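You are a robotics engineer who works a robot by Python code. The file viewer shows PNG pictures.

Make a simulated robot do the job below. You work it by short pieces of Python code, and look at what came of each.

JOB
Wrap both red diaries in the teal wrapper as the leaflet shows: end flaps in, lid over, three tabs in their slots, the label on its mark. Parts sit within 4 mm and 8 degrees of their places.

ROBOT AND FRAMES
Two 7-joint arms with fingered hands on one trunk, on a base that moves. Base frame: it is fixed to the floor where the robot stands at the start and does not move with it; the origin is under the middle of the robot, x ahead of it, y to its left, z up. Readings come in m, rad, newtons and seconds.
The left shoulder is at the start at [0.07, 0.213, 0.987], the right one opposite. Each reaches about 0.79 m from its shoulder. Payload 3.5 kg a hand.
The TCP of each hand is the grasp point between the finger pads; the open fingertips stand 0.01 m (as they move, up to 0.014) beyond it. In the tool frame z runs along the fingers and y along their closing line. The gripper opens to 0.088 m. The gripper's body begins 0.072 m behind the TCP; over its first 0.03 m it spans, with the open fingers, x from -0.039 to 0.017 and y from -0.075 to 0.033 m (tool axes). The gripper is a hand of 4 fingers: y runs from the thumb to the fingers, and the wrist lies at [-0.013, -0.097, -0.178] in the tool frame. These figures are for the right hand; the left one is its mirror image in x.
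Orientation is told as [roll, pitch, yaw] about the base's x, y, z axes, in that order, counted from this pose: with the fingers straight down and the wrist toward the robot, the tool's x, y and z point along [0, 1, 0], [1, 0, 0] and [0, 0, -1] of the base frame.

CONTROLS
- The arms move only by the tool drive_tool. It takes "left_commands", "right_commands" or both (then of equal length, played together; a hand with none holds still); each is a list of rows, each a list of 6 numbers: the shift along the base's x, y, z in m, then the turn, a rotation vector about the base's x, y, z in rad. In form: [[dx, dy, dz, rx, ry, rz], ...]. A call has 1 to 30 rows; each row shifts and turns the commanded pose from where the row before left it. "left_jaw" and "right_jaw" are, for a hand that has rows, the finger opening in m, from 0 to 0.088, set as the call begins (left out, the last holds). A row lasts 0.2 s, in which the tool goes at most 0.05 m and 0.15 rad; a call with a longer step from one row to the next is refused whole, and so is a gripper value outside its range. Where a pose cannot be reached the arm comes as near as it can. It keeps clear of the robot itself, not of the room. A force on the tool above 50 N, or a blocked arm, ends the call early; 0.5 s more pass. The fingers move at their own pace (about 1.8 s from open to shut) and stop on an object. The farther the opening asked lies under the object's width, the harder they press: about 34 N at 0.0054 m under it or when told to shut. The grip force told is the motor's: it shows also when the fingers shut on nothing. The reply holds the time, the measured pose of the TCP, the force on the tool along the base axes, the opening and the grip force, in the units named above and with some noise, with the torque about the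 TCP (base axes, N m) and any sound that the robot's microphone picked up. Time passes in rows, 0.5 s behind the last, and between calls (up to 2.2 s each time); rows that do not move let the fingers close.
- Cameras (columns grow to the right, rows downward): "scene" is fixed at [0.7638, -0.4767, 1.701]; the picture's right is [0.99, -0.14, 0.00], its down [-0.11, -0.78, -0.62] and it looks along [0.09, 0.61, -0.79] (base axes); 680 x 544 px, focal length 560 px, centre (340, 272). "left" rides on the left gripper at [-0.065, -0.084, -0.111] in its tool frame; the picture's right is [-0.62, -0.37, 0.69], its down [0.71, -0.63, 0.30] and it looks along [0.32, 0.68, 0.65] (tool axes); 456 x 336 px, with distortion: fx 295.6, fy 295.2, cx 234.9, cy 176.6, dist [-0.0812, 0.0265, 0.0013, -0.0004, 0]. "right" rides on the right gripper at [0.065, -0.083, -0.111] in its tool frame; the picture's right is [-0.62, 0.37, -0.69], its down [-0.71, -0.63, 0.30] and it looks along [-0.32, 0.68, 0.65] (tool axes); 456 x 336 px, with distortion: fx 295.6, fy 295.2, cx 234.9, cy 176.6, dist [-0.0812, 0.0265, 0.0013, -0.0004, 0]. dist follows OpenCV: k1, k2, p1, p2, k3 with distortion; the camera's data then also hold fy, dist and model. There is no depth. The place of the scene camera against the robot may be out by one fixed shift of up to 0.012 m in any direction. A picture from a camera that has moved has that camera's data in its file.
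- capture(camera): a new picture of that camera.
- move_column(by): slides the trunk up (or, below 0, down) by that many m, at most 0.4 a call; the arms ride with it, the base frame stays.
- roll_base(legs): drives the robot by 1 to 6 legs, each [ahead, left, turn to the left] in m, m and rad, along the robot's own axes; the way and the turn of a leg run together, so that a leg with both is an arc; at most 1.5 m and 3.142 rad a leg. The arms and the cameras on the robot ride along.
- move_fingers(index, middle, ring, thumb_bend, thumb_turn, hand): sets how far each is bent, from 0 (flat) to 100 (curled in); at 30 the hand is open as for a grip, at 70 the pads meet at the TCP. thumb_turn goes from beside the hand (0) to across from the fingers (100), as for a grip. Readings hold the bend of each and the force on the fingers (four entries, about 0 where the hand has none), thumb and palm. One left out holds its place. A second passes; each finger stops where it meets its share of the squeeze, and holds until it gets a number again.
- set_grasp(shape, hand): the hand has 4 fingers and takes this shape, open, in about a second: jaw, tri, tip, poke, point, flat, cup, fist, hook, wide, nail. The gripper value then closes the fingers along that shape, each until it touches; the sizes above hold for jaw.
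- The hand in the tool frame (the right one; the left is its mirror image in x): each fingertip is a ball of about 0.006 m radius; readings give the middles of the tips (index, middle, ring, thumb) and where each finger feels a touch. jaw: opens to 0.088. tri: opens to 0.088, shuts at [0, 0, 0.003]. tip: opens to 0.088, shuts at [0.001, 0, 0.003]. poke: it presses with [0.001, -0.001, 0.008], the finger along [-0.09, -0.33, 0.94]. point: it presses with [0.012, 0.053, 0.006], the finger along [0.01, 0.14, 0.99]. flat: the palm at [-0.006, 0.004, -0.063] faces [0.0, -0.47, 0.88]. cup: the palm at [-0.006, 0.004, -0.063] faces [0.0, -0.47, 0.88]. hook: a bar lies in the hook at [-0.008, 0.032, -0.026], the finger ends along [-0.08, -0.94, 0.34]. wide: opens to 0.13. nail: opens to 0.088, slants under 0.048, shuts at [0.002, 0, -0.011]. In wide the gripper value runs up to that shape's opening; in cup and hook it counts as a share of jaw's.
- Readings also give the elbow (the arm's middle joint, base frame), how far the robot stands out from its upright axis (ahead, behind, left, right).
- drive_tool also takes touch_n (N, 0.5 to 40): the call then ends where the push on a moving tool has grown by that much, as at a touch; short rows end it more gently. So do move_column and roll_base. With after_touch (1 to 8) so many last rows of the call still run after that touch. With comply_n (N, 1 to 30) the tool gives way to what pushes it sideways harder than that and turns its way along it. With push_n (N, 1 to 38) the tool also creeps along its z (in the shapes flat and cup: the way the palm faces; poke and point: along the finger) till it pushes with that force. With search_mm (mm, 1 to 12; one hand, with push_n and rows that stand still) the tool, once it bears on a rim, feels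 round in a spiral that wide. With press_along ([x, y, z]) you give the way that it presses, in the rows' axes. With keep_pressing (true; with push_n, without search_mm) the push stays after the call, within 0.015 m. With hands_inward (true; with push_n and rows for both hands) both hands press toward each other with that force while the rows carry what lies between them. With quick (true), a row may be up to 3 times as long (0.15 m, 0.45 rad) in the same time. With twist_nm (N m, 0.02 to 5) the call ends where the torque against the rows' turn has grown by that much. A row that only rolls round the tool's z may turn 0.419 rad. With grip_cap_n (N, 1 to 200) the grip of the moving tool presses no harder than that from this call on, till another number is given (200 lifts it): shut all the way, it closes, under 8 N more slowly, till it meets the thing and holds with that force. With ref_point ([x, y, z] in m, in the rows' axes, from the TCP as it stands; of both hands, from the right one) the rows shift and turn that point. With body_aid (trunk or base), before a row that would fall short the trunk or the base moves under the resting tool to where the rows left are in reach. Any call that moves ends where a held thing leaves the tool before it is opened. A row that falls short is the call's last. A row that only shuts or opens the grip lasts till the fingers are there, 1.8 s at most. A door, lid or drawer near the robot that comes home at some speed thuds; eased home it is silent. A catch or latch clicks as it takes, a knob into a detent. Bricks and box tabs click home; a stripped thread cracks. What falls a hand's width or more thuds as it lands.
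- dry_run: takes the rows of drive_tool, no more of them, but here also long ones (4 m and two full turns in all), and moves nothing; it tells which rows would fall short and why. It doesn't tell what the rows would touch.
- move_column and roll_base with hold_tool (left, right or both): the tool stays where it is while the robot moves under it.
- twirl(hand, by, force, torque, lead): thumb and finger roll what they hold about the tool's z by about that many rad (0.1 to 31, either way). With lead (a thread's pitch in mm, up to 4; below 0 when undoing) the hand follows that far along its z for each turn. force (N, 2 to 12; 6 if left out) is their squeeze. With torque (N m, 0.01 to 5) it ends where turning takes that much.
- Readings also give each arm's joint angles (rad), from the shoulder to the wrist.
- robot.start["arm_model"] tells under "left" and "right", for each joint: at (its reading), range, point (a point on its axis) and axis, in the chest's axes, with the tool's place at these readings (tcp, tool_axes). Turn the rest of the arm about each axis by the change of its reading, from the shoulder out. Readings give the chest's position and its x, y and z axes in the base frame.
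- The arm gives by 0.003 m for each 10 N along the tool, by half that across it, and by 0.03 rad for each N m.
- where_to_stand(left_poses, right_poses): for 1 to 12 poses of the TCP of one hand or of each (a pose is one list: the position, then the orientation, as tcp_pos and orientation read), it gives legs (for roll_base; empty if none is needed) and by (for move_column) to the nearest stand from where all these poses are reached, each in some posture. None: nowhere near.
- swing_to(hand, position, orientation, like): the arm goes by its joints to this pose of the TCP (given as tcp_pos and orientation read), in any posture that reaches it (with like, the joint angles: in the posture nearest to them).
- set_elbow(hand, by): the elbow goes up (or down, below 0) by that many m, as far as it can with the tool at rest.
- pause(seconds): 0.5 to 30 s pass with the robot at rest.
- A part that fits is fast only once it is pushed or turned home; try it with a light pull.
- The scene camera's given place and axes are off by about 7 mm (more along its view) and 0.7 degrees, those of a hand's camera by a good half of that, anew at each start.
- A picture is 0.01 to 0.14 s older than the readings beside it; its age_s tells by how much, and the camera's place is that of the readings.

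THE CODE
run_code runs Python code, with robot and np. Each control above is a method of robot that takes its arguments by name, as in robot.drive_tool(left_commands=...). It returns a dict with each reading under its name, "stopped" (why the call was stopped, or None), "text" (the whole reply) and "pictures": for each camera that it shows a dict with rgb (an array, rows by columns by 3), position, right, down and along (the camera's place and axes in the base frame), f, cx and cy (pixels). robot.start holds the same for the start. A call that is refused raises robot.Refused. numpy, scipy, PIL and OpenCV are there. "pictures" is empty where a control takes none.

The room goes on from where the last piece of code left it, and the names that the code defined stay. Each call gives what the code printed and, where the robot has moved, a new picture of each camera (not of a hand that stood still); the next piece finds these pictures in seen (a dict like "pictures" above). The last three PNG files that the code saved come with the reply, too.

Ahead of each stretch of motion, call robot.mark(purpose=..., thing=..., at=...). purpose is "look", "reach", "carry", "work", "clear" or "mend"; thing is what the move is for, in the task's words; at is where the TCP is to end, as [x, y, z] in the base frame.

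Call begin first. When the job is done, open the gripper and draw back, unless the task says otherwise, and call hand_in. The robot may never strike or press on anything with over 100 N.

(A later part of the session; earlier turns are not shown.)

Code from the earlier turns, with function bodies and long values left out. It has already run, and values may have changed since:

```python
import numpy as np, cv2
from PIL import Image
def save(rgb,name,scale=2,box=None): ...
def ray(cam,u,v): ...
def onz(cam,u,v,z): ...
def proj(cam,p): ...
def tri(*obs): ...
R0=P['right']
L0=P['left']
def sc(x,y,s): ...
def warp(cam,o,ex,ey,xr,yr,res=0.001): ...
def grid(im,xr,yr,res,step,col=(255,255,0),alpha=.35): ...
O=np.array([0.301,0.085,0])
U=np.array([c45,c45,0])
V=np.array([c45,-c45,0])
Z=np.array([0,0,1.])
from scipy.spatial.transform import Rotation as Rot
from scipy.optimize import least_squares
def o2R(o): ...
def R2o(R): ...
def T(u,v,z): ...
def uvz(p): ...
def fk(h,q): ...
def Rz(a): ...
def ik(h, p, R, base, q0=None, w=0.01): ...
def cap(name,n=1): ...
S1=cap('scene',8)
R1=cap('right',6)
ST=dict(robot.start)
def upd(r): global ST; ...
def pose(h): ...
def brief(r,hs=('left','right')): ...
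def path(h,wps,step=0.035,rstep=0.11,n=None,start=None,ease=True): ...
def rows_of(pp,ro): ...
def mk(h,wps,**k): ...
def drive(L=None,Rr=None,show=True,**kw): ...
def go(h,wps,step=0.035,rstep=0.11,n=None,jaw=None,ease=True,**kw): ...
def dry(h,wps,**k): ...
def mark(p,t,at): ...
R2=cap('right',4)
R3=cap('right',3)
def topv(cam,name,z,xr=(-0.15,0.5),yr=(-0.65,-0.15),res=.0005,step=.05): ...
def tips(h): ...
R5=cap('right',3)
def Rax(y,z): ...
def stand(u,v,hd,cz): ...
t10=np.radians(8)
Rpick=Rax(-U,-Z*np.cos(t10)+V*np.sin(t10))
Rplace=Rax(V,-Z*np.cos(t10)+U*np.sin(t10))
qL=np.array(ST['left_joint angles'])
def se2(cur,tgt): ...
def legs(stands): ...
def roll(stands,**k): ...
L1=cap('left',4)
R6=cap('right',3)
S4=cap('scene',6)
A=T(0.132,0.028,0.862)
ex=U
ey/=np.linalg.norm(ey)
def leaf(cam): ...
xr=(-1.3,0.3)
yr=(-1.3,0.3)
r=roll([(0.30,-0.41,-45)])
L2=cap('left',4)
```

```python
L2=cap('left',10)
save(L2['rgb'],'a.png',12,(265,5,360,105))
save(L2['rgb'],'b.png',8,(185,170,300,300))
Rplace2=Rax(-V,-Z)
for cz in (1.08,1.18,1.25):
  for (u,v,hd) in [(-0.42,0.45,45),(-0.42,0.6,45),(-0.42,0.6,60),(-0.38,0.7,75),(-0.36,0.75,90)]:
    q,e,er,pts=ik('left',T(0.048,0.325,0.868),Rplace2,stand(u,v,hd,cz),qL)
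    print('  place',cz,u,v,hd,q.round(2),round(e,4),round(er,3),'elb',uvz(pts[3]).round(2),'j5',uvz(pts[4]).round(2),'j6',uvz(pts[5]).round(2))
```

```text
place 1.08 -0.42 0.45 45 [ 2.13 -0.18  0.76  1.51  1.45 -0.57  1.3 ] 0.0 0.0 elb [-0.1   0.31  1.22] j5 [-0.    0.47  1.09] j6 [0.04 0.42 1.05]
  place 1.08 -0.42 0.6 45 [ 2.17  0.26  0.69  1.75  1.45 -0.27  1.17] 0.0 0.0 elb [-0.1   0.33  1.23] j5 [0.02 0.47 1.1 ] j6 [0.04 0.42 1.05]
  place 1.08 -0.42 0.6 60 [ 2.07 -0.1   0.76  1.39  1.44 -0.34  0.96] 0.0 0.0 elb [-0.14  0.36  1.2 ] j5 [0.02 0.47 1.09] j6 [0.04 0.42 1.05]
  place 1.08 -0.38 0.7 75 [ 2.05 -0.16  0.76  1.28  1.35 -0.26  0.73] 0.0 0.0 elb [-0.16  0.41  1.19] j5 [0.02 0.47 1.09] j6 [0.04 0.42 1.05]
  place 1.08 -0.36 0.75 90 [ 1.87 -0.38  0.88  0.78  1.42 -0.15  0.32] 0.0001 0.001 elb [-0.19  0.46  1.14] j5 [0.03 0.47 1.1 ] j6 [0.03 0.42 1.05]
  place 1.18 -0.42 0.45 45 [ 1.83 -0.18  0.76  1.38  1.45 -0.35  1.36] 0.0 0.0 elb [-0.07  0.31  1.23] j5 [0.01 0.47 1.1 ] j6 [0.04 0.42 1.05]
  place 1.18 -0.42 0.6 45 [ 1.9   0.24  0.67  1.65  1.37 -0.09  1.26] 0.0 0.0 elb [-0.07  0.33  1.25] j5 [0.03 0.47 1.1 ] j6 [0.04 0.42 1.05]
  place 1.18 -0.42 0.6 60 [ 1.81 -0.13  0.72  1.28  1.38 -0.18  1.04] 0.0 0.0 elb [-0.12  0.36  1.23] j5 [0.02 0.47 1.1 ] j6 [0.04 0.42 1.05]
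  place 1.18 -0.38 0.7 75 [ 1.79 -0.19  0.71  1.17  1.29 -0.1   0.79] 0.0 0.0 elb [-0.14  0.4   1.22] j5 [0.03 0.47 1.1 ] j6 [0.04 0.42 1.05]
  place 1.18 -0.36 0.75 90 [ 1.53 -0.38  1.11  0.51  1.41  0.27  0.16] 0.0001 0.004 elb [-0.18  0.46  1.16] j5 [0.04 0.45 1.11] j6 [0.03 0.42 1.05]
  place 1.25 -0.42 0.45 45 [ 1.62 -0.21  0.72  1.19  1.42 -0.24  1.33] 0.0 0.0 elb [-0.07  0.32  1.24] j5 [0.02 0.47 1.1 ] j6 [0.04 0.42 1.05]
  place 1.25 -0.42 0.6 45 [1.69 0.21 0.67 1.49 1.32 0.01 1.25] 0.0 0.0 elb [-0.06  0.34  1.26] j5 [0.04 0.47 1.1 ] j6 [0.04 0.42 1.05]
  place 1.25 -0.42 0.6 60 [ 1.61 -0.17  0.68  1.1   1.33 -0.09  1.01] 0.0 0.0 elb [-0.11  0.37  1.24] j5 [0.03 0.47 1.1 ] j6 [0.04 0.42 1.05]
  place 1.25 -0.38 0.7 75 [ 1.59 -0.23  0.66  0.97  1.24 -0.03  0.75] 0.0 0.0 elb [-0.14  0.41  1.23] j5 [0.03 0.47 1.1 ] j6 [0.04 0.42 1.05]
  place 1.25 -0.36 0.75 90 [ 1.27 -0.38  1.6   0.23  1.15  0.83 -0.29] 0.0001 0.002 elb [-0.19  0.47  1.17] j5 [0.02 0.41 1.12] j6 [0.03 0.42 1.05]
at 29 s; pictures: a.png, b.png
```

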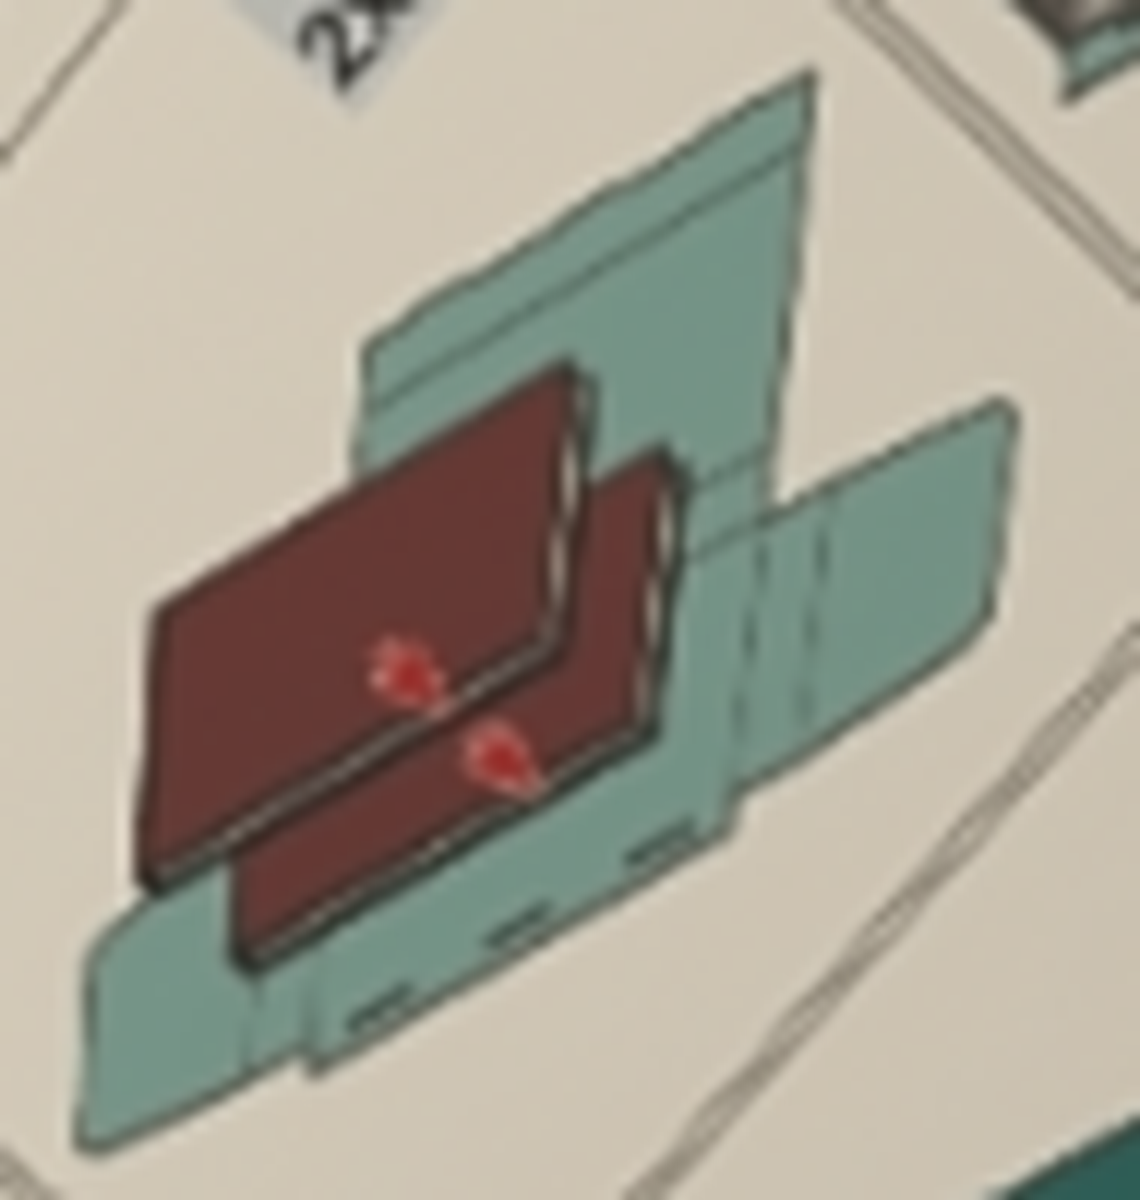

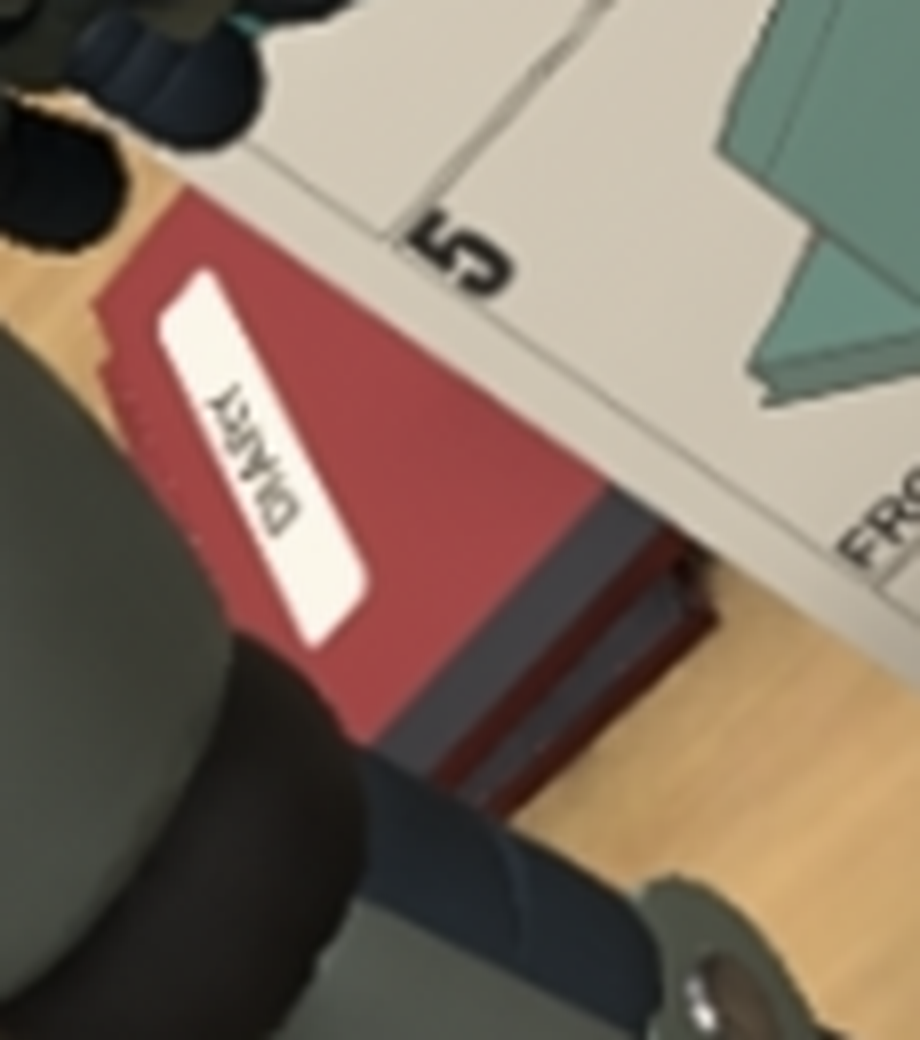

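```python
mark('reach','red diaries',T(0.66,0.2,1.0))
r=roll([(0.58,-0.355,-45)])
L3=cap('left',4);R7=cap('right',3)
save(L3['rgb'],'a.png',3)
```

```text
[[0.058 0.283 0.005]]
t 31.6 stopped: None
  left uvz [0.7699 0.0687 1.1279] ori [0.004, 0.0, -0.787] F [0.2, -0.8, 0.3] T [-0.03, -0.01, 0.01] w 0.0878 gf 0.1 ff [0.0, 0.0, 0.1, 0.0, 0.1, 0.0] q [2.964, 0.681, 0.923, 2.082, 1.182, -0.422, -0.274]
  right uvz [0.3354 0.0152 1.1012] ori [-0.005, 0.002, -0.791] F [0.3, 1.3, -0.3] T [0.03, -0.04, -0.03] w 0.0807 gf 0.0 ff [0.0, 0.1, 0.1, 0.0, 0.0, 0.1] q [2.958, 0.965, 1.108, 2.311, 1.429, -0.408, -0.295]
base uv [ 0.5785 -0.3525] -45.26366581533504 [0.485, 0.265, 0.451, 0.514] [0.459, 0.7406, 1.0858]
at 32 s; pictures: scene, right, left, a.png
```

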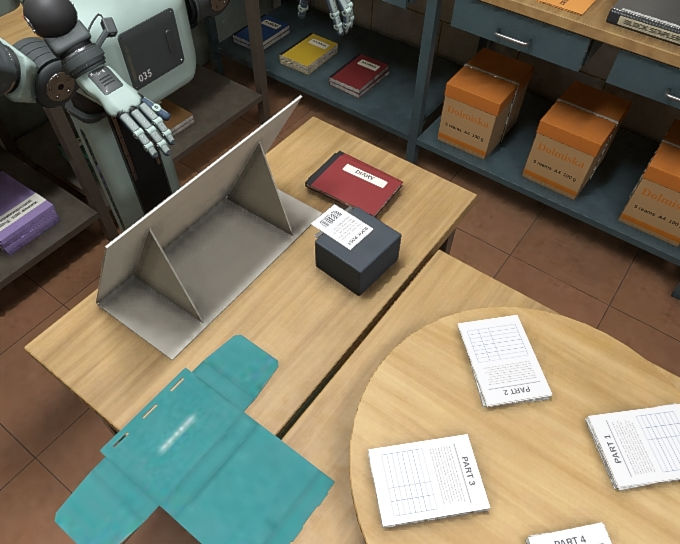

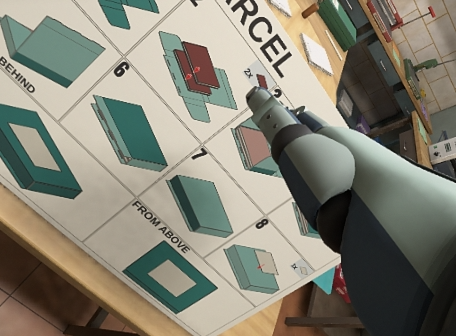

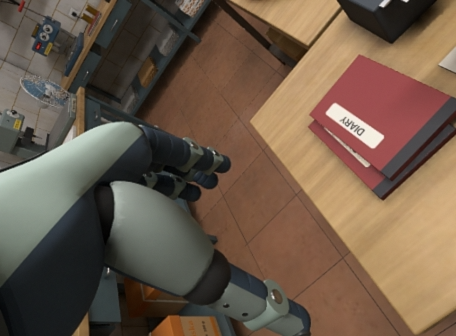

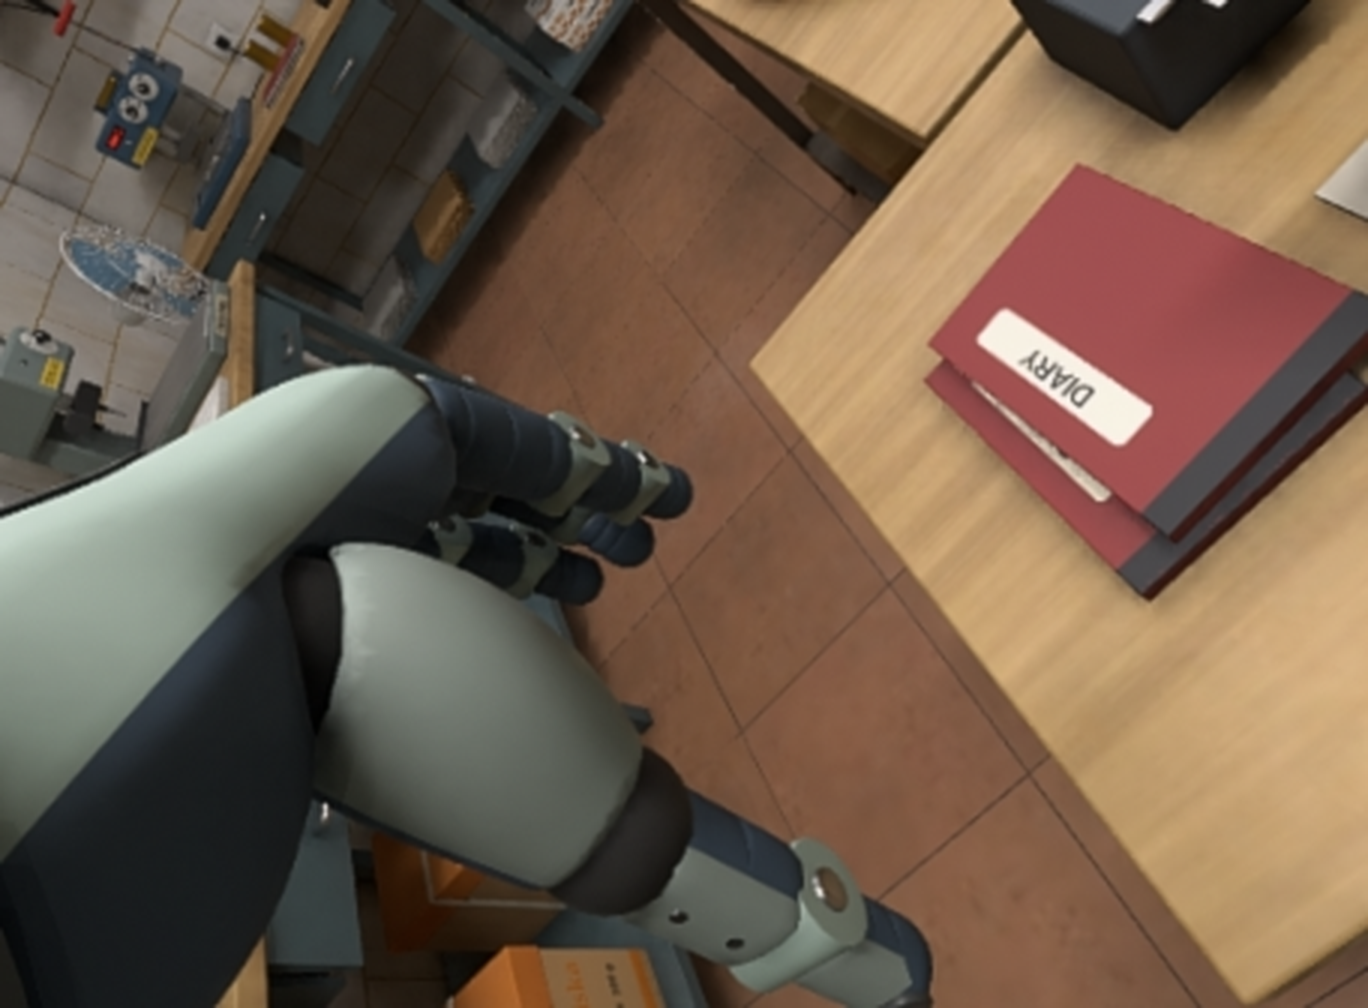

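```python
L3=cap('left',8)
save(L3['rgb'],'a.png',7,(296,30,456,215))
def s8(x,y): return (290+(x+.5)/8-.5,135+(y+.5)/8-.5)
for nm,a,b in [('top far-back',(906,377),(929,345)),('top far-front',(362,143),(1143,516)),('low far-back',(903,402),(924,380)),('low far-front',(398,126),(1117,573))]:
    p,e=tri((S1,*s8(*a)),(L3,*sc(*b,3)));print(nm,uvz(p),e)
p,e=tri((S1,*sc(1192,487,2.5)),(L3,*sc(750,365,3)));print('table',uvz(p),e)
p,e=tri((S1,*sc(782,290,2.5)),(L3,*sc(1250,1010,3)));print('table',uvz(p),e)
for z in (0.885,0.895,0.905):
    print(z,[uvz(onz(L3,*sc(*b,3),z)).round(4) for b in [(929,345),(1143,516),(1078,163),(1352,290)]])
```

```text
top far-back [0.7091 0.3098 0.8924] [0.0017205427059715454, 0.0017205427059715313]
top far-front [0.6968 0.1497 0.9024] [0.009522234501889935, 0.009522234501890114]
low far-back [0.7212 0.3071 0.8763] [0.0060103373702745716, 0.006010337370274458]
low far-front [0.7193 0.1453 0.8915] [0.00975885532196502, 0.009758855321964952]
table [0.7945 0.4431 0.8669] [0.002111868342556646, 0.0021118683425568733]
table [0.7924 0.0076 0.877 ] [0.006770289002022523, 0.006770289002022834]
0.885 [array([0.7105, 0.3184, 0.885 ]), array([0.704 , 0.1656, 0.885 ]), array([0.5971, 0.3246, 0.885 ]), array([0.5909, 0.1725, 0.885 ])]
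0.895 [array([0.7103, 0.309 , 0.895 ]), array([0.704 , 0.1605, 0.895 ]), array([0.6001, 0.315 , 0.895 ]), array([0.5941, 0.1672, 0.895 ])]
0.905 [array([0.7101, 0.2995, 0.905 ]), array([0.704 , 0.1554, 0.905 ]), array([0.6031, 0.3054, 0.905 ]), array([0.5973, 0.1619, 0.905 ])]
at 32 s; pictures: a.png
```

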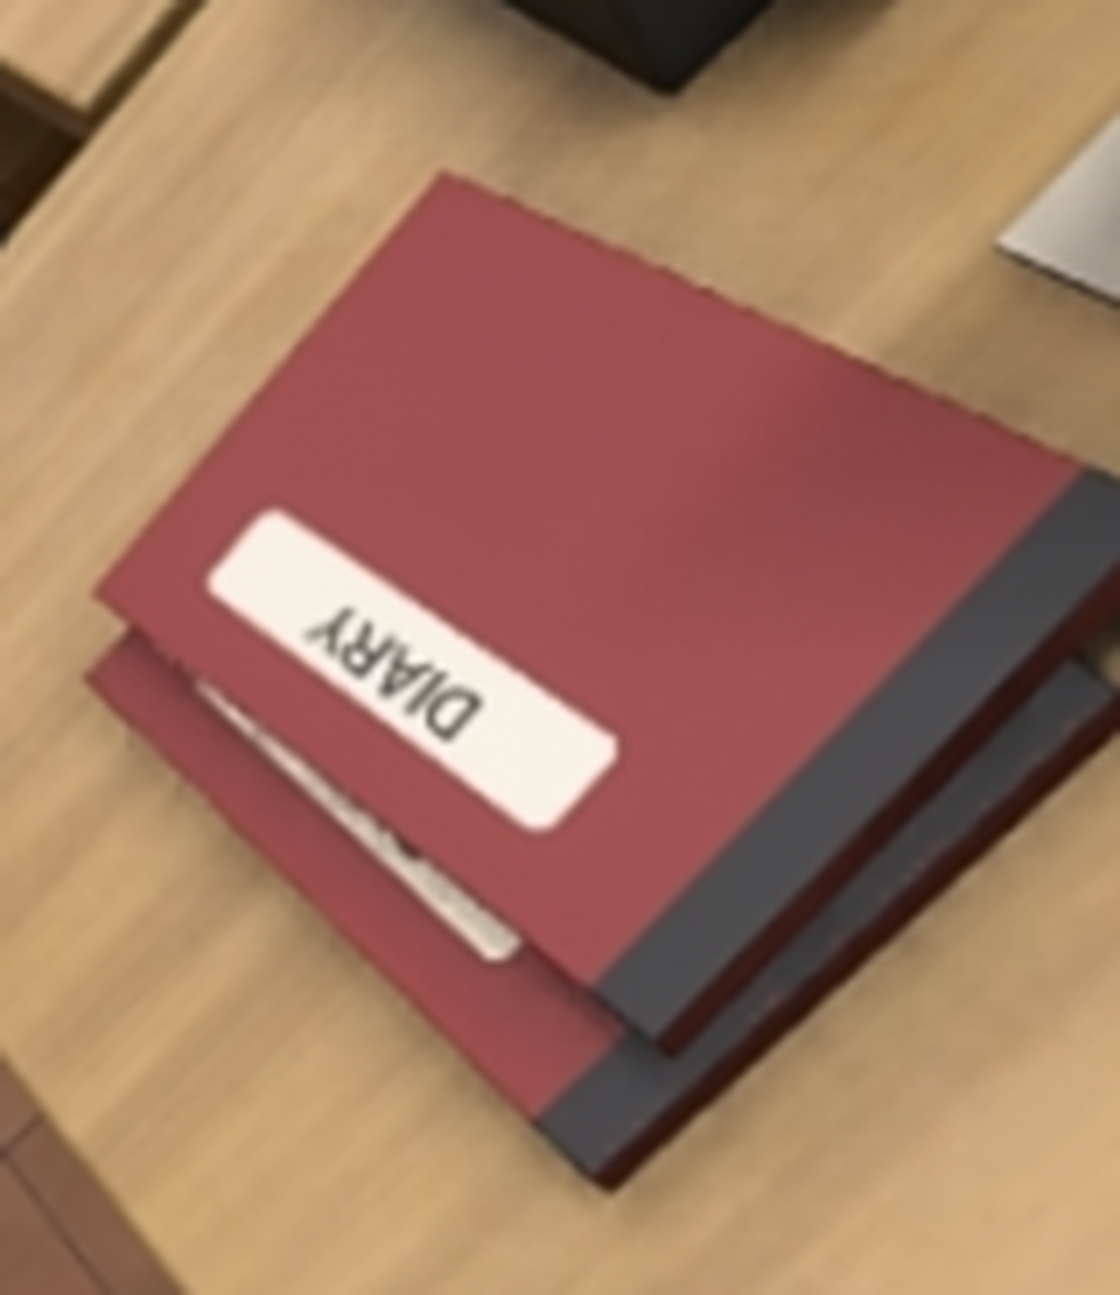

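```python
from scipy.ndimage import map_coordinates,gaussian_filter
def corr(cam,c):
    d=dict(cam);M=np.stack([cam['right'],cam['down'],cam['along']],1)
    u_,_,vt=np.linalg.svd(M);M=u_@vt
    d['position']=np.array(cam['position'])+M@c[:3];M2=M@Rot.from_rotvec(c[3:6]).as_matrix()
    d['right'],d['down'],d['along']=M2.T;return d
def samp(img,pts):
    return np.stack([map_coordinates(img[...,k],[pts[...,1],pts[...,0]],order=1,mode='nearest') for k in range(3)],-1)
def find_edge(cam,a,b,w=4,test=None,ch=None,sp=3,tr=(0.08,0.92),thr=6):
    img=np.asarray(cam['rgb']).astype(float);H,W=img.shape[:2]
    if (a-cam['position'])@cam['along']<0.02 or (b-cam['position'])@cam['along']<0.02: return []
    L=np.linalg.norm(proj(cam,a)-proj(cam,b));n=int(min(25,max(3,L/sp)))
    out=[];s=np.arange(-w-1,w+1.01,.25)
    for t in np.linspace(*tr,n):
        X=a+(b-a)*t;rel=X-cam['position']
        if np.hypot(rel@cam['right'],rel@cam['down'])/(rel@cam['along'])>1.15: continue
        p=proj(cam,X)[0];d=proj(cam,X+(b-a)*1e-3)[0]-p;d/=np.linalg.norm(d);nn=np.array([-d[1],d[0]])
        if not(3<p[0]<W-4 and 3<p[1]<H-4):continue
        pr=np.mean([samp(img,p+k*d+s[:,None]*nn) for k in(-1,0,1)],0)
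        g=(pr[4:]-pr[:-4]);g=np.linalg.norm(g,axis=1) if ch is None else np.abs(g@ch)
        ss=s[2:-2];i=np.argmax(g)
        if g[i]<thr or i<2 or i>len(g)-3:continue
        j=slice(max(0,i-4),i+5);ww=np.maximum(g[j]-.5*g[i],0);o=(ww*ss[j]).sum()/ww.sum()
        q=p+o*nn
        if test is not None and not test(samp(img,(q+2.5*nn)[None])[0],samp(img,(q-2.5*nn)[None])[0]):continue
        out.append((t,q,nn))
    return out
teal=lambda c:c[1]>c[0]+25 and c[2]>c[0]+15 and c[1]>60
warm=lambda c:c[0]>c[2]+20 and c[0]>c[1]
red=lambda c:c[0]>1.5*c[1] and c[0]>90 and c[2]>.8*c[1]
t_teal=lambda a,b:(teal(a) and warm(b)) or (teal(b) and warm(a))
def loc(u,v,z,ang):
    c,s=np.cos(ang),np.sin(ang);e1=c*U-s*V;e2=s*U+c*V   # ang: ccw seen from above
    return lambda a,b,h=0:T(u,v,z+h)+a*e1+b*e2
def wrap_edges(ps,dm,z):
    f=loc(ps[0],ps[1],z,ps[2]);hl,fr,hw,tip,fl,sl,sw,sc_,sh=dm
    E=[(f(-hl,-fr),f(hl,-fr))]
    for s in(-1,1):
        E+=[(f(s*hl,hw+.003),f(s*hl,fl)),(f(s*tip,-.04),f(s*tip,.04)),(f(s*hl,-fr),f(s*hl,-hw))]
        for k in(-1,1):E.append((f(s*(hl+.003),k*hw),f(s*(hl+.027),k*hw)))
    E+=[(f(-.04,fl),f(-.018,fl)),(f(.018,fl),f(.04,fl)),(f(.075,fl),f(hl,fl)),(f(-.075,fl),f(-hl,fl))]
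    return E
def rect_edges(u,v,z,ang,a,b):
    f=loc(u,v,z,ang);return [(f(-a,-b),f(a,-b)),(f(a,-b),f(a,b)),(f(a,b),f(-a,b)),(f(-a,b),f(-a,-b))]
class BA:
    def __init__(s): s.p={};s.pr={};s.items=[]
    def add(s,n,v,sig=None,mu=None): s.p[n]=np.atleast_1d(np.array(v,float));s.pr[n]=(np.array(s.p[n] if mu is None else mu,float),np.ones(len(s.p[n]))*(1e3 if sig is None else np.array(sig,float)))
    def unpack(s,x):
        o={};i=0
        for k,v in s.p.items():o[k]=x[i:i+len(v)];i+=len(v)
        return o
    def solve(s,ws=(8,4,2.5),verbose=True):
        for w in ws:
            obs=[]
            for cam,cn,fn,kw in s.items:
                c=corr(cam,s.p[cn]);E=fn(s.p)
                obs.append([(i,t,q,nn) for i,(a,b) in enumerate(E) for t,q,nn in find_edge(c,a,b,w=w,**kw)])
            arr=[(np.array([o[0] for o in ob],int),np.array([o[1] for o in ob]),np.array([o[2] for o in ob]),np.array([o[3] for o in ob])) for ob in obs]
            def res(x,split=False):
                p=s.unpack(x);R=[]
                for (cam,cn,fn,kw),(ii,tt,qq,nn) in zip(s.items,arr):
                    if len(ii)==0:R.append(np.zeros(0));continue
                    E=np.array(fn(p));X=E[ii,0]+(E[ii,1]-E[ii,0])*tt[:,None]
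                    R.append(((proj(corr(cam,p[cn]),X)-qq)*nn).sum(1))
                if split:return R
                R=np.concatenate(R);R=np.sign(R)*np.sqrt(2*np.log1p((R/.8)**2/2))*.8/1.2
                return np.r_[R,np.concatenate([(p[k]-s.pr[k][0])/s.pr[k][1] for k in p])]
            r=least_squares(res,np.concatenate(list(s.p.values())),x_scale=1e-3,diff_step=None)
            s.p=s.unpack(r.x);s.obs=obs
        cov=np.linalg.inv(r.jac.T@r.jac);sd=s.unpack(np.sqrt(np.diag(cov)));s.sd=sd
        if verbose:
            print([(len(R),round(float(np.median(np.abs(R))),2) if len(R) else 0) for R in res(r.x,True)])
            for k in s.p:print(k,s.p[k],'+-',sd[k])
    def draw(s,k,scale=3,box=None):
        ks=k if isinstance(k,list) else [k]
        cam,cn,_,_=s.items[ks[0]];E=sum([list(s.items[j][2](s.p)) for j in ks],[])
        return overlay(corr(cam,s.p[cn]),E,scale,box)
def overlay(cam,E,scale=3,box=None,col=(255,255,0),pts=()):
    im=np.asarray(cam['rgb']).astype(np.uint8);box=box or (0,0,im.shape[1],im.shape[0])
    im=np.array(Image.fromarray(im).crop(box).resize((int((box[2]-box[0])*scale),int((box[3]-box[1])*scale)),Image.BICUBIC))
    for a,b in E:
        X=a+np.outer(np.linspace(0,1,15),b-a)
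        if ((X-cam['position'])@cam['along']).min()<0.02:continue
        q=((proj(cam,X)-box[:2]+.5)*scale-.5)
        cv2.polylines(im,[np.round(q*16).astype(np.int32)],False,col,1,cv2.LINE_AA,4)
    for X,rad in pts:
        q=((proj(cam,X)[0]-box[:2]+.5)*scale-.5);rr=rad*cam['f']/((X-cam['position'])@cam['along'])*scale
        cv2.circle(im,(int(q[0]),int(q[1])),int(rr),(0,255,255),1,cv2.LINE_AA)
    return im
ba=BA()
ba.add('S',np.zeros(6),[.009,.009,.012,.01,.01,.01]);ba.add('R',np.zeros(6),[.003]*3+[.006]*3);ba.add('L',np.zeros(6),[.003]*3+[.006]*3)
ba.add('zw',[.8605],[.001]);ba.add('dm',[.088,.073,.0585,.19,.24,0,0,0,0],[.01]*9)
ba.add('w0',[.2165,.342,0]);ba.add('w1',[.049,.327,0])
W0=lambda p:wrap_edges(p['w0'],p['dm'],p['zw'][0]);W1=lambda p:wrap_edges(p['w1'],p['dm'],p['zw'][0])
kw=dict(test=t_teal,ch=np.array([.9,.1,0]))
for c,n,f in[(S1,'S',W0),(R1,'R',W0),(R2,'R',W0),(R3,'R',W0),(L0,'L',W0),(S4,'S',W1),(R5,'R',W1),(R6,'R',W1),(L1,'L',W1)]:ba.items.append((c,n,f,kw))
ba.solve()
Image.fromarray(ba.draw(0,4,(130,250,400,510))).save('a.png');Image.fromarray(ba.draw(6,3)).save('b.png')
```

```text
[(118, 0.17), (56, 0.3), (56, 0.13), (61, 0.49), (16, 0.2), (103, 0.18), (68, 0.21), (36, 0.61), (18, 0.13)]
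S [ 0.008   0.0057 -0.0116  0.0011  0.0113  0.0003] +- [0.0052 0.0044 0.003  0.0042 0.0049 0.0033]
R [0.0062 0.003  0.0012 0.0051 0.0026 0.0065] +- [0.0012 0.0014 0.0017 0.0027 0.0027 0.0031]
L [ 0.0002  0.0011  0.0005  0.0013 -0.0042 -0.0045] +- [0.0023 0.0022 0.0026 0.0048 0.0045 0.0048]
zw [0.8602] +- [0.0009]
dm [ 0.0896  0.0739  0.0595  0.1931  0.2425 -0.      0.     -0.     -0.    ] +- [0.0003 0.0003 0.0003 0.0006 0.001  0.01   0.01   0.01   0.01  ]
w0 [ 0.2237  0.3506 -0.0089] +- [0.001  0.0013 0.0026]
w1 [ 0.0533  0.3363 -0.0078] +- [0.0009 0.0012 0.0024]
at 32 s; pictures: a.png, b.png
```

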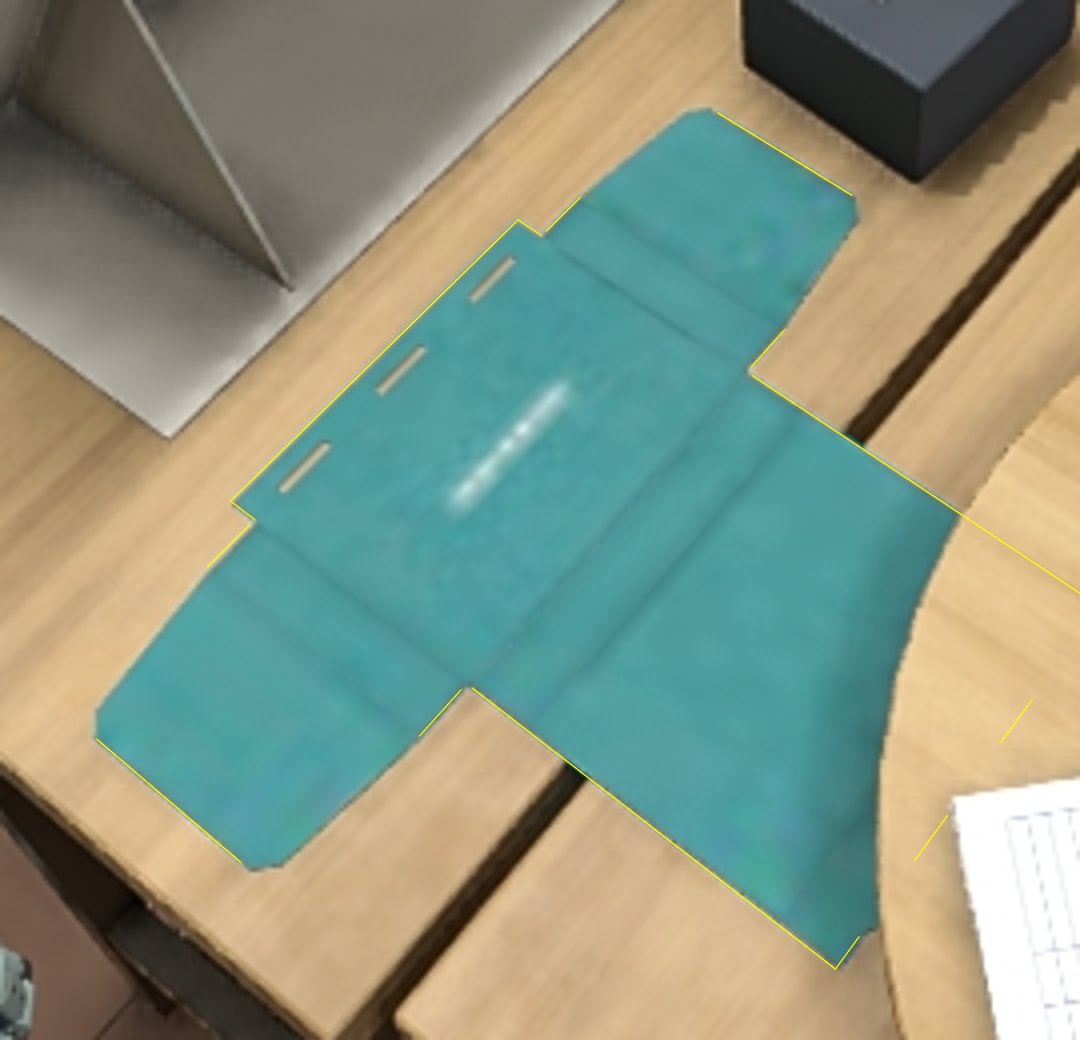

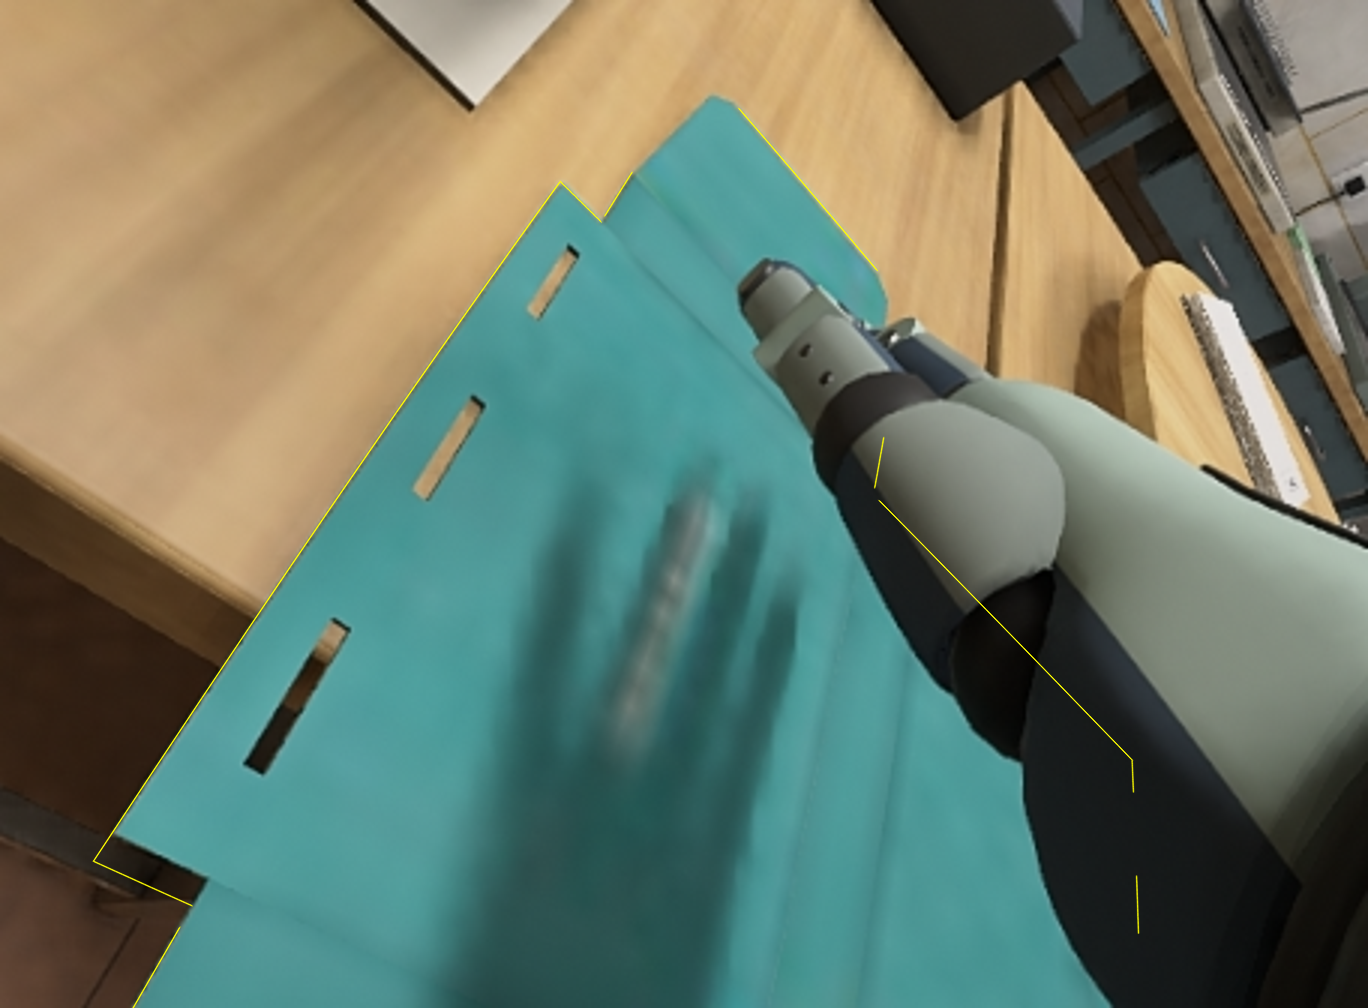

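```python
def tipsw(st,h):
    p=np.array(st[h+'_tcp_pos']);R=o2R(st[h+'_orientation']);return p+np.array(st[h+'_fingertips'])@R.T
a=overlay(R0,[],6,(130,130,330,336),pts=[(x,.006) for x in tipsw(robot.start,'right')])
b=overlay(L0,[],6,(130,130,330,336),pts=[(x,.006) for x in tipsw(robot.start,'left')])
Image.fromarray(a).save('a.png');Image.fromarray(b).save('b.png')
for h,c in(('right',R0),('left',L0)):
    p=np.array(robot.start[h+'_tcp_pos']);R=o2R(robot.start[h+'_orientation'])
    print(R.T@(c['position']-p),R.T@c['right'],R.T@c['down'],R.T@c['along'])
Image.fromarray(np.vstack([topv(R5,None,z,(-0.08,0.3),(-0.42,-0.22)) for z in(0.858,0.862,0.866)])).save('topR.png')
```

```text
[ 0.0652 -0.0844 -0.1116] [-0.6199  0.3671 -0.6934] [-0.7142 -0.63    0.305 ] [-0.3248  0.6844  0.6528]
[-0.0646 -0.0831 -0.1119] [-0.62   -0.3697  0.692 ] [ 0.7141 -0.6312  0.3026] [0.3249 0.6819 0.6555]
at 32 s; pictures: a.png, b.png, topR.png
```

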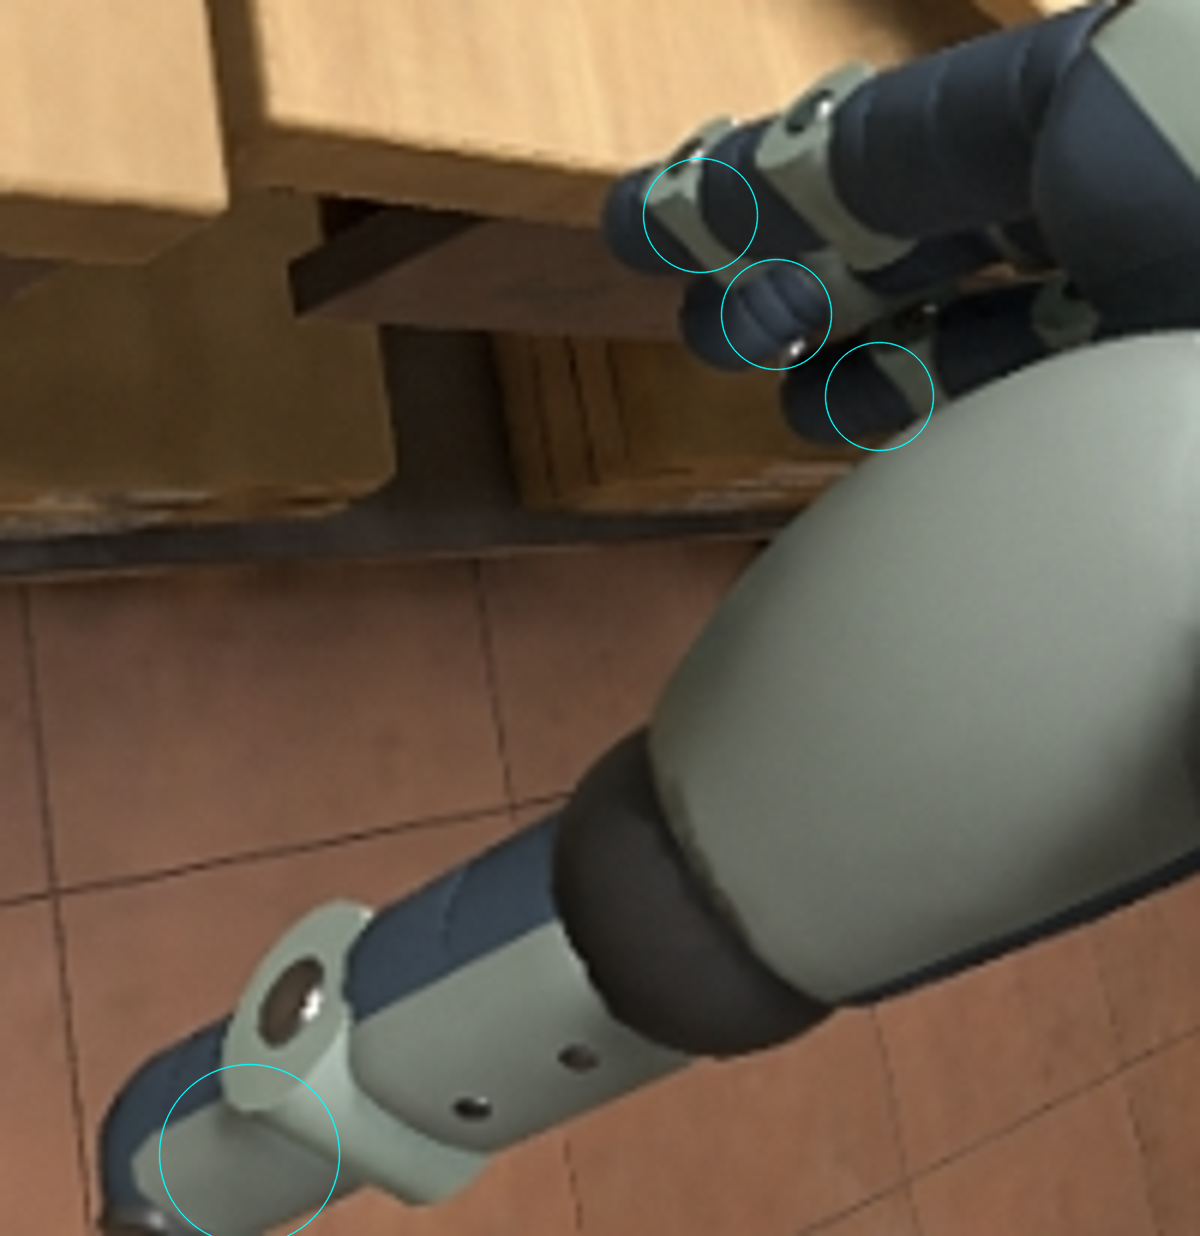

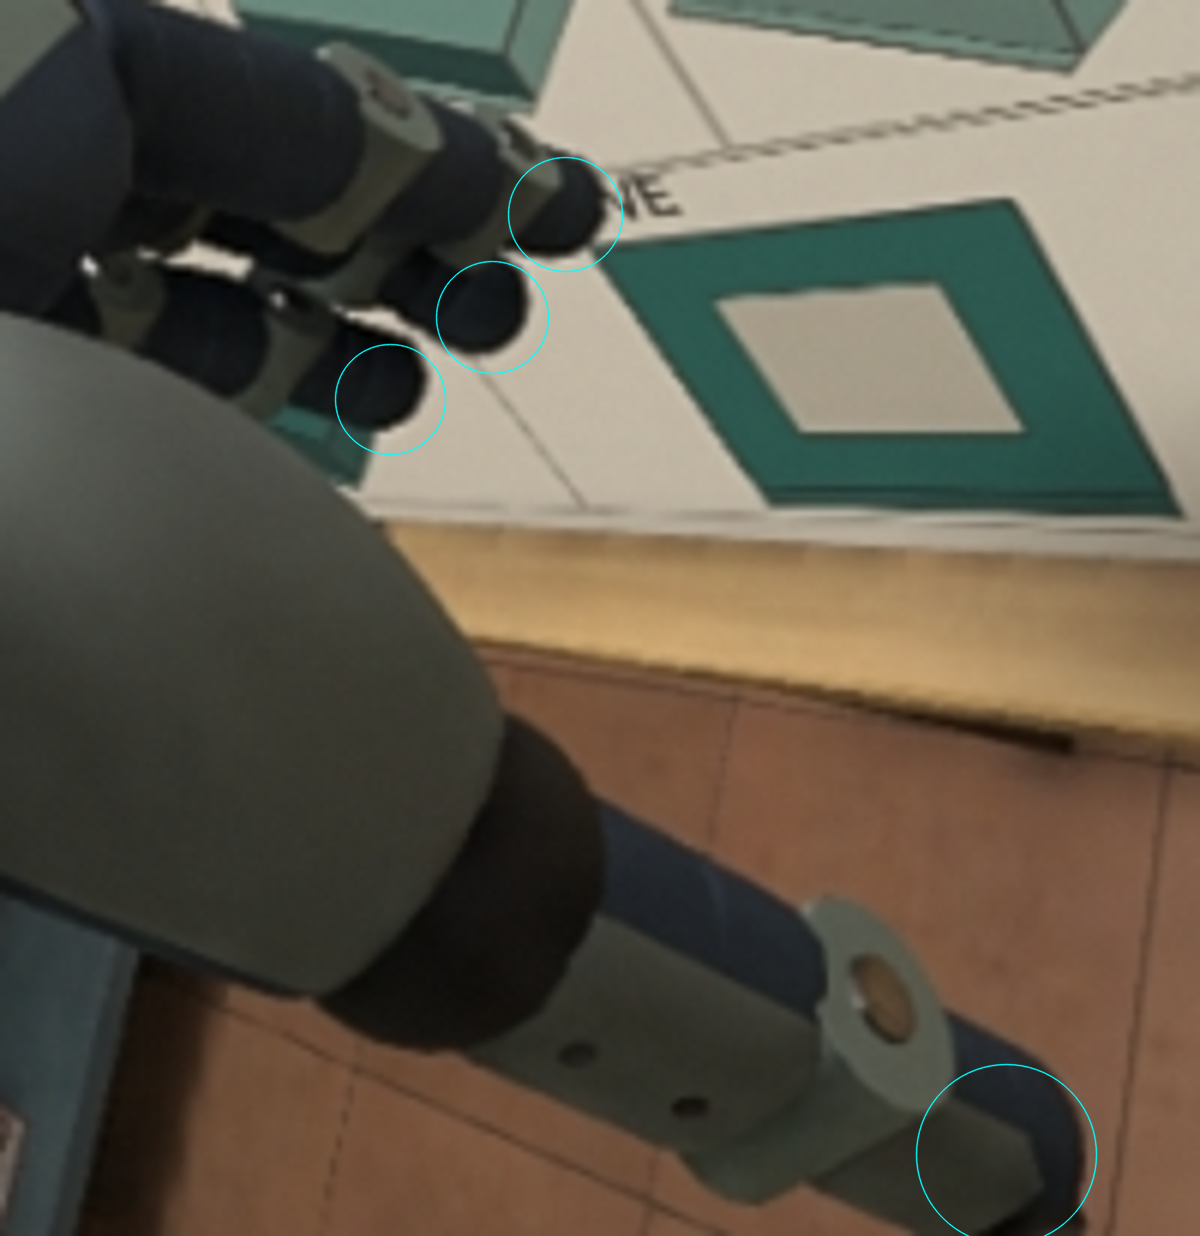

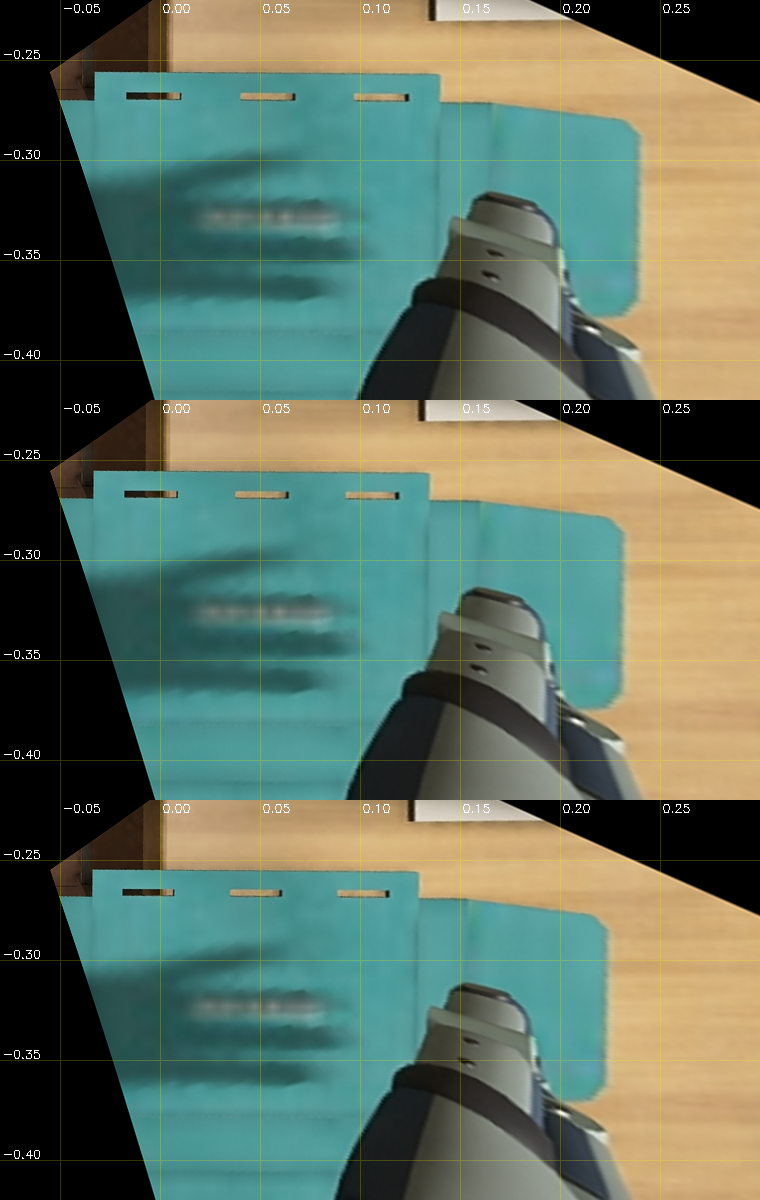

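```python
for i in range(3):
    r=robot.capture(camera='left');print(r['pictures']['left']['position'],r['pictures']['left']['along'],r.get('left_tcp_pos'),r.get('t'))
def s6(x,y): return np.array([130+(x+.5)/6-.5,130+(y+.5)/6-.5])
def nomcam(h):
    c=dict(R0 if h=='right' else L0);s=1 if h=='right' else -1
    c['position']=np.array([s*.065,-.0835,-.1113]);c['right']=np.array([-.62,s*.369,-s*.6925]);c['down']=np.array([-s*.7142,-.6307,.3035]);c['along']=np.array([-s*.3248,.6828,.6545]);return c
ptobs=[('R',nomcam('right'),np.array(robot.start['right_fingertips']),[s6(652,222),s6(728,321),s6(829,398),s6(178,1150)]),
       ('L',nomcam('left'),np.array(robot.start['left_fingertips']),[s6(556,207),s6(480,305),s6(378,385),s6(1005,1147)])]
import types
def solve(s,ws=(8,4,2.5),verbose=True):
    for w in ws:
        obs=[]
        for cam,cn,fn,kw in s.items:
            c=corr(cam,s.p[cn]);E=fn(s.p)
            obs.append([(i,t,q,nn) for i,(a,b) in enumerate(E) for t,q,nn in find_edge(c,a,b,w=w,**kw)])
        arr=[(np.array([o[0] for o in ob],int),np.array([o[1] for o in ob]),np.array([o[2] for o in ob]),np.array([o[3] for o in ob])) for ob in obs]
        sc0=max(.8,w/4)
        def res(x,split=False):
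            p=s.unpack(x);R=[]
            for (cam,cn,fn,kw),(ii,tt,qq,nn) in zip(s.items,arr):
                if len(ii)==0:R.append(np.zeros(0));continue
                E=np.array(fn(p));X=E[ii,0]+(E[ii,1]-E[ii,0])*tt[:,None]
                R.append(((proj(corr(cam,p[cn]),X)-qq)*nn).sum(1))
            if split:return R
            R=np.concatenate(R);R=np.sign(R)*np.sqrt(2*np.log1p((R/sc0)**2/2))*sc0/1.2
            ex=[np.zeros(0)]+[np.ravel(f(p)) for f in getattr(s,'extra',[])]
            return np.r_[R,np.concatenate(ex),np.concatenate([(p[k]-s.pr[k][0])/s.pr[k][1] for k in p])]
        r=least_squares(res,np.concatenate(list(s.p.values())),x_scale=1e-3)
        s.p=s.unpack(r.x);s.obs=obs
    cov=np.linalg.inv(r.jac.T@r.jac);s.sd=s.unpack(np.sqrt(np.diag(cov)))
    if verbose:
        print([(len(R),round(float(np.median(np.abs(R))),2) if len(R) else 0) for R in res(r.x,True)])
        for k in s.p:
            if s.pr[k][1].max()>1e-5: print(k,s.p[k],'+-',s.sd[k])
BA.solve=solve
ba.extra=[(lambda p,cn=cn,c=c,X=X,q=q:(proj(corr(c,p[cn]),X)-np.array(q))/np.array([[1.],[1],[1],[2]])) for cn,c,X,q in ptobs]
ba.pr['zw']=(np.array([.8605]),np.array([.002]))
kw['test']=lambda a,b:(teal(a) and b[0]>b[2]+8) or (teal(b) and a[0]>a[2]+8)
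ba.solve(ws=(12,8,4,2.5))
print([f(ba.p).round(1).tolist() for f in ba.extra])
Image.fromarray(ba.draw(6,2)).save('a.png');Image.fromarray(ba.draw(3,2)).save('b.png');Image.fromarray(ba.draw(7,3)).save('c.png')
```

```text
[0.7887 0.5924 1.237 ] [ 0.7128 -0.2548 -0.6534] None None
[0.7887 0.5924 1.237 ] [ 0.7128 -0.2548 -0.6534] None None
[0.7887 0.5924 1.237 ] [ 0.7128 -0.2548 -0.6534] None None
[(119, 0.17), (56, 0.41), (59, 0.19), (62, 0.88), (15, 0.11), (111, 0.18), (82, 0.24), (51, 0.67), (18, 0.08)]
S [ 0.0066  0.0067 -0.0038  0.004   0.0093  0.0016] +- [0.005  0.0041 0.0021 0.004  0.0047 0.003 ]
R [ 0.0059 -0.0004 -0.0033 -0.001  -0.0029  0.0052] +- [0.0006 0.0006 0.0009 0.002  0.0024 0.002 ]
L [ 0.0008  0.0008  0.0024 -0.0033 -0.0032 -0.002 ] +- [0.0008 0.0009 0.0012 0.004  0.0037 0.0032]
zw [0.8604] +- [0.0009]
dm [ 0.0889  0.0739  0.0592  0.1922  0.2411 -0.      0.      0.     -0.    ] +- [0.0003 0.0003 0.0003 0.0005 0.0009 0.01   0.01   0.01   0.01  ]
w0 [ 0.2248  0.3466 -0.0091] +- [0.0007 0.0006 0.0022]
w1 [ 0.0556  0.3323 -0.0076] +- [0.0006 0.0006 0.002 ]
[[[-0.3, -0.5], [-0.1, -0.8], [0.3, -0.2], [0.3, -0.5]], [[0.1, -1.1], [0.5, -0.0], [0.3, 0.5], [-0.7, 0.7]]]
at 32 s; pictures: a.png, b.png, c.png
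```

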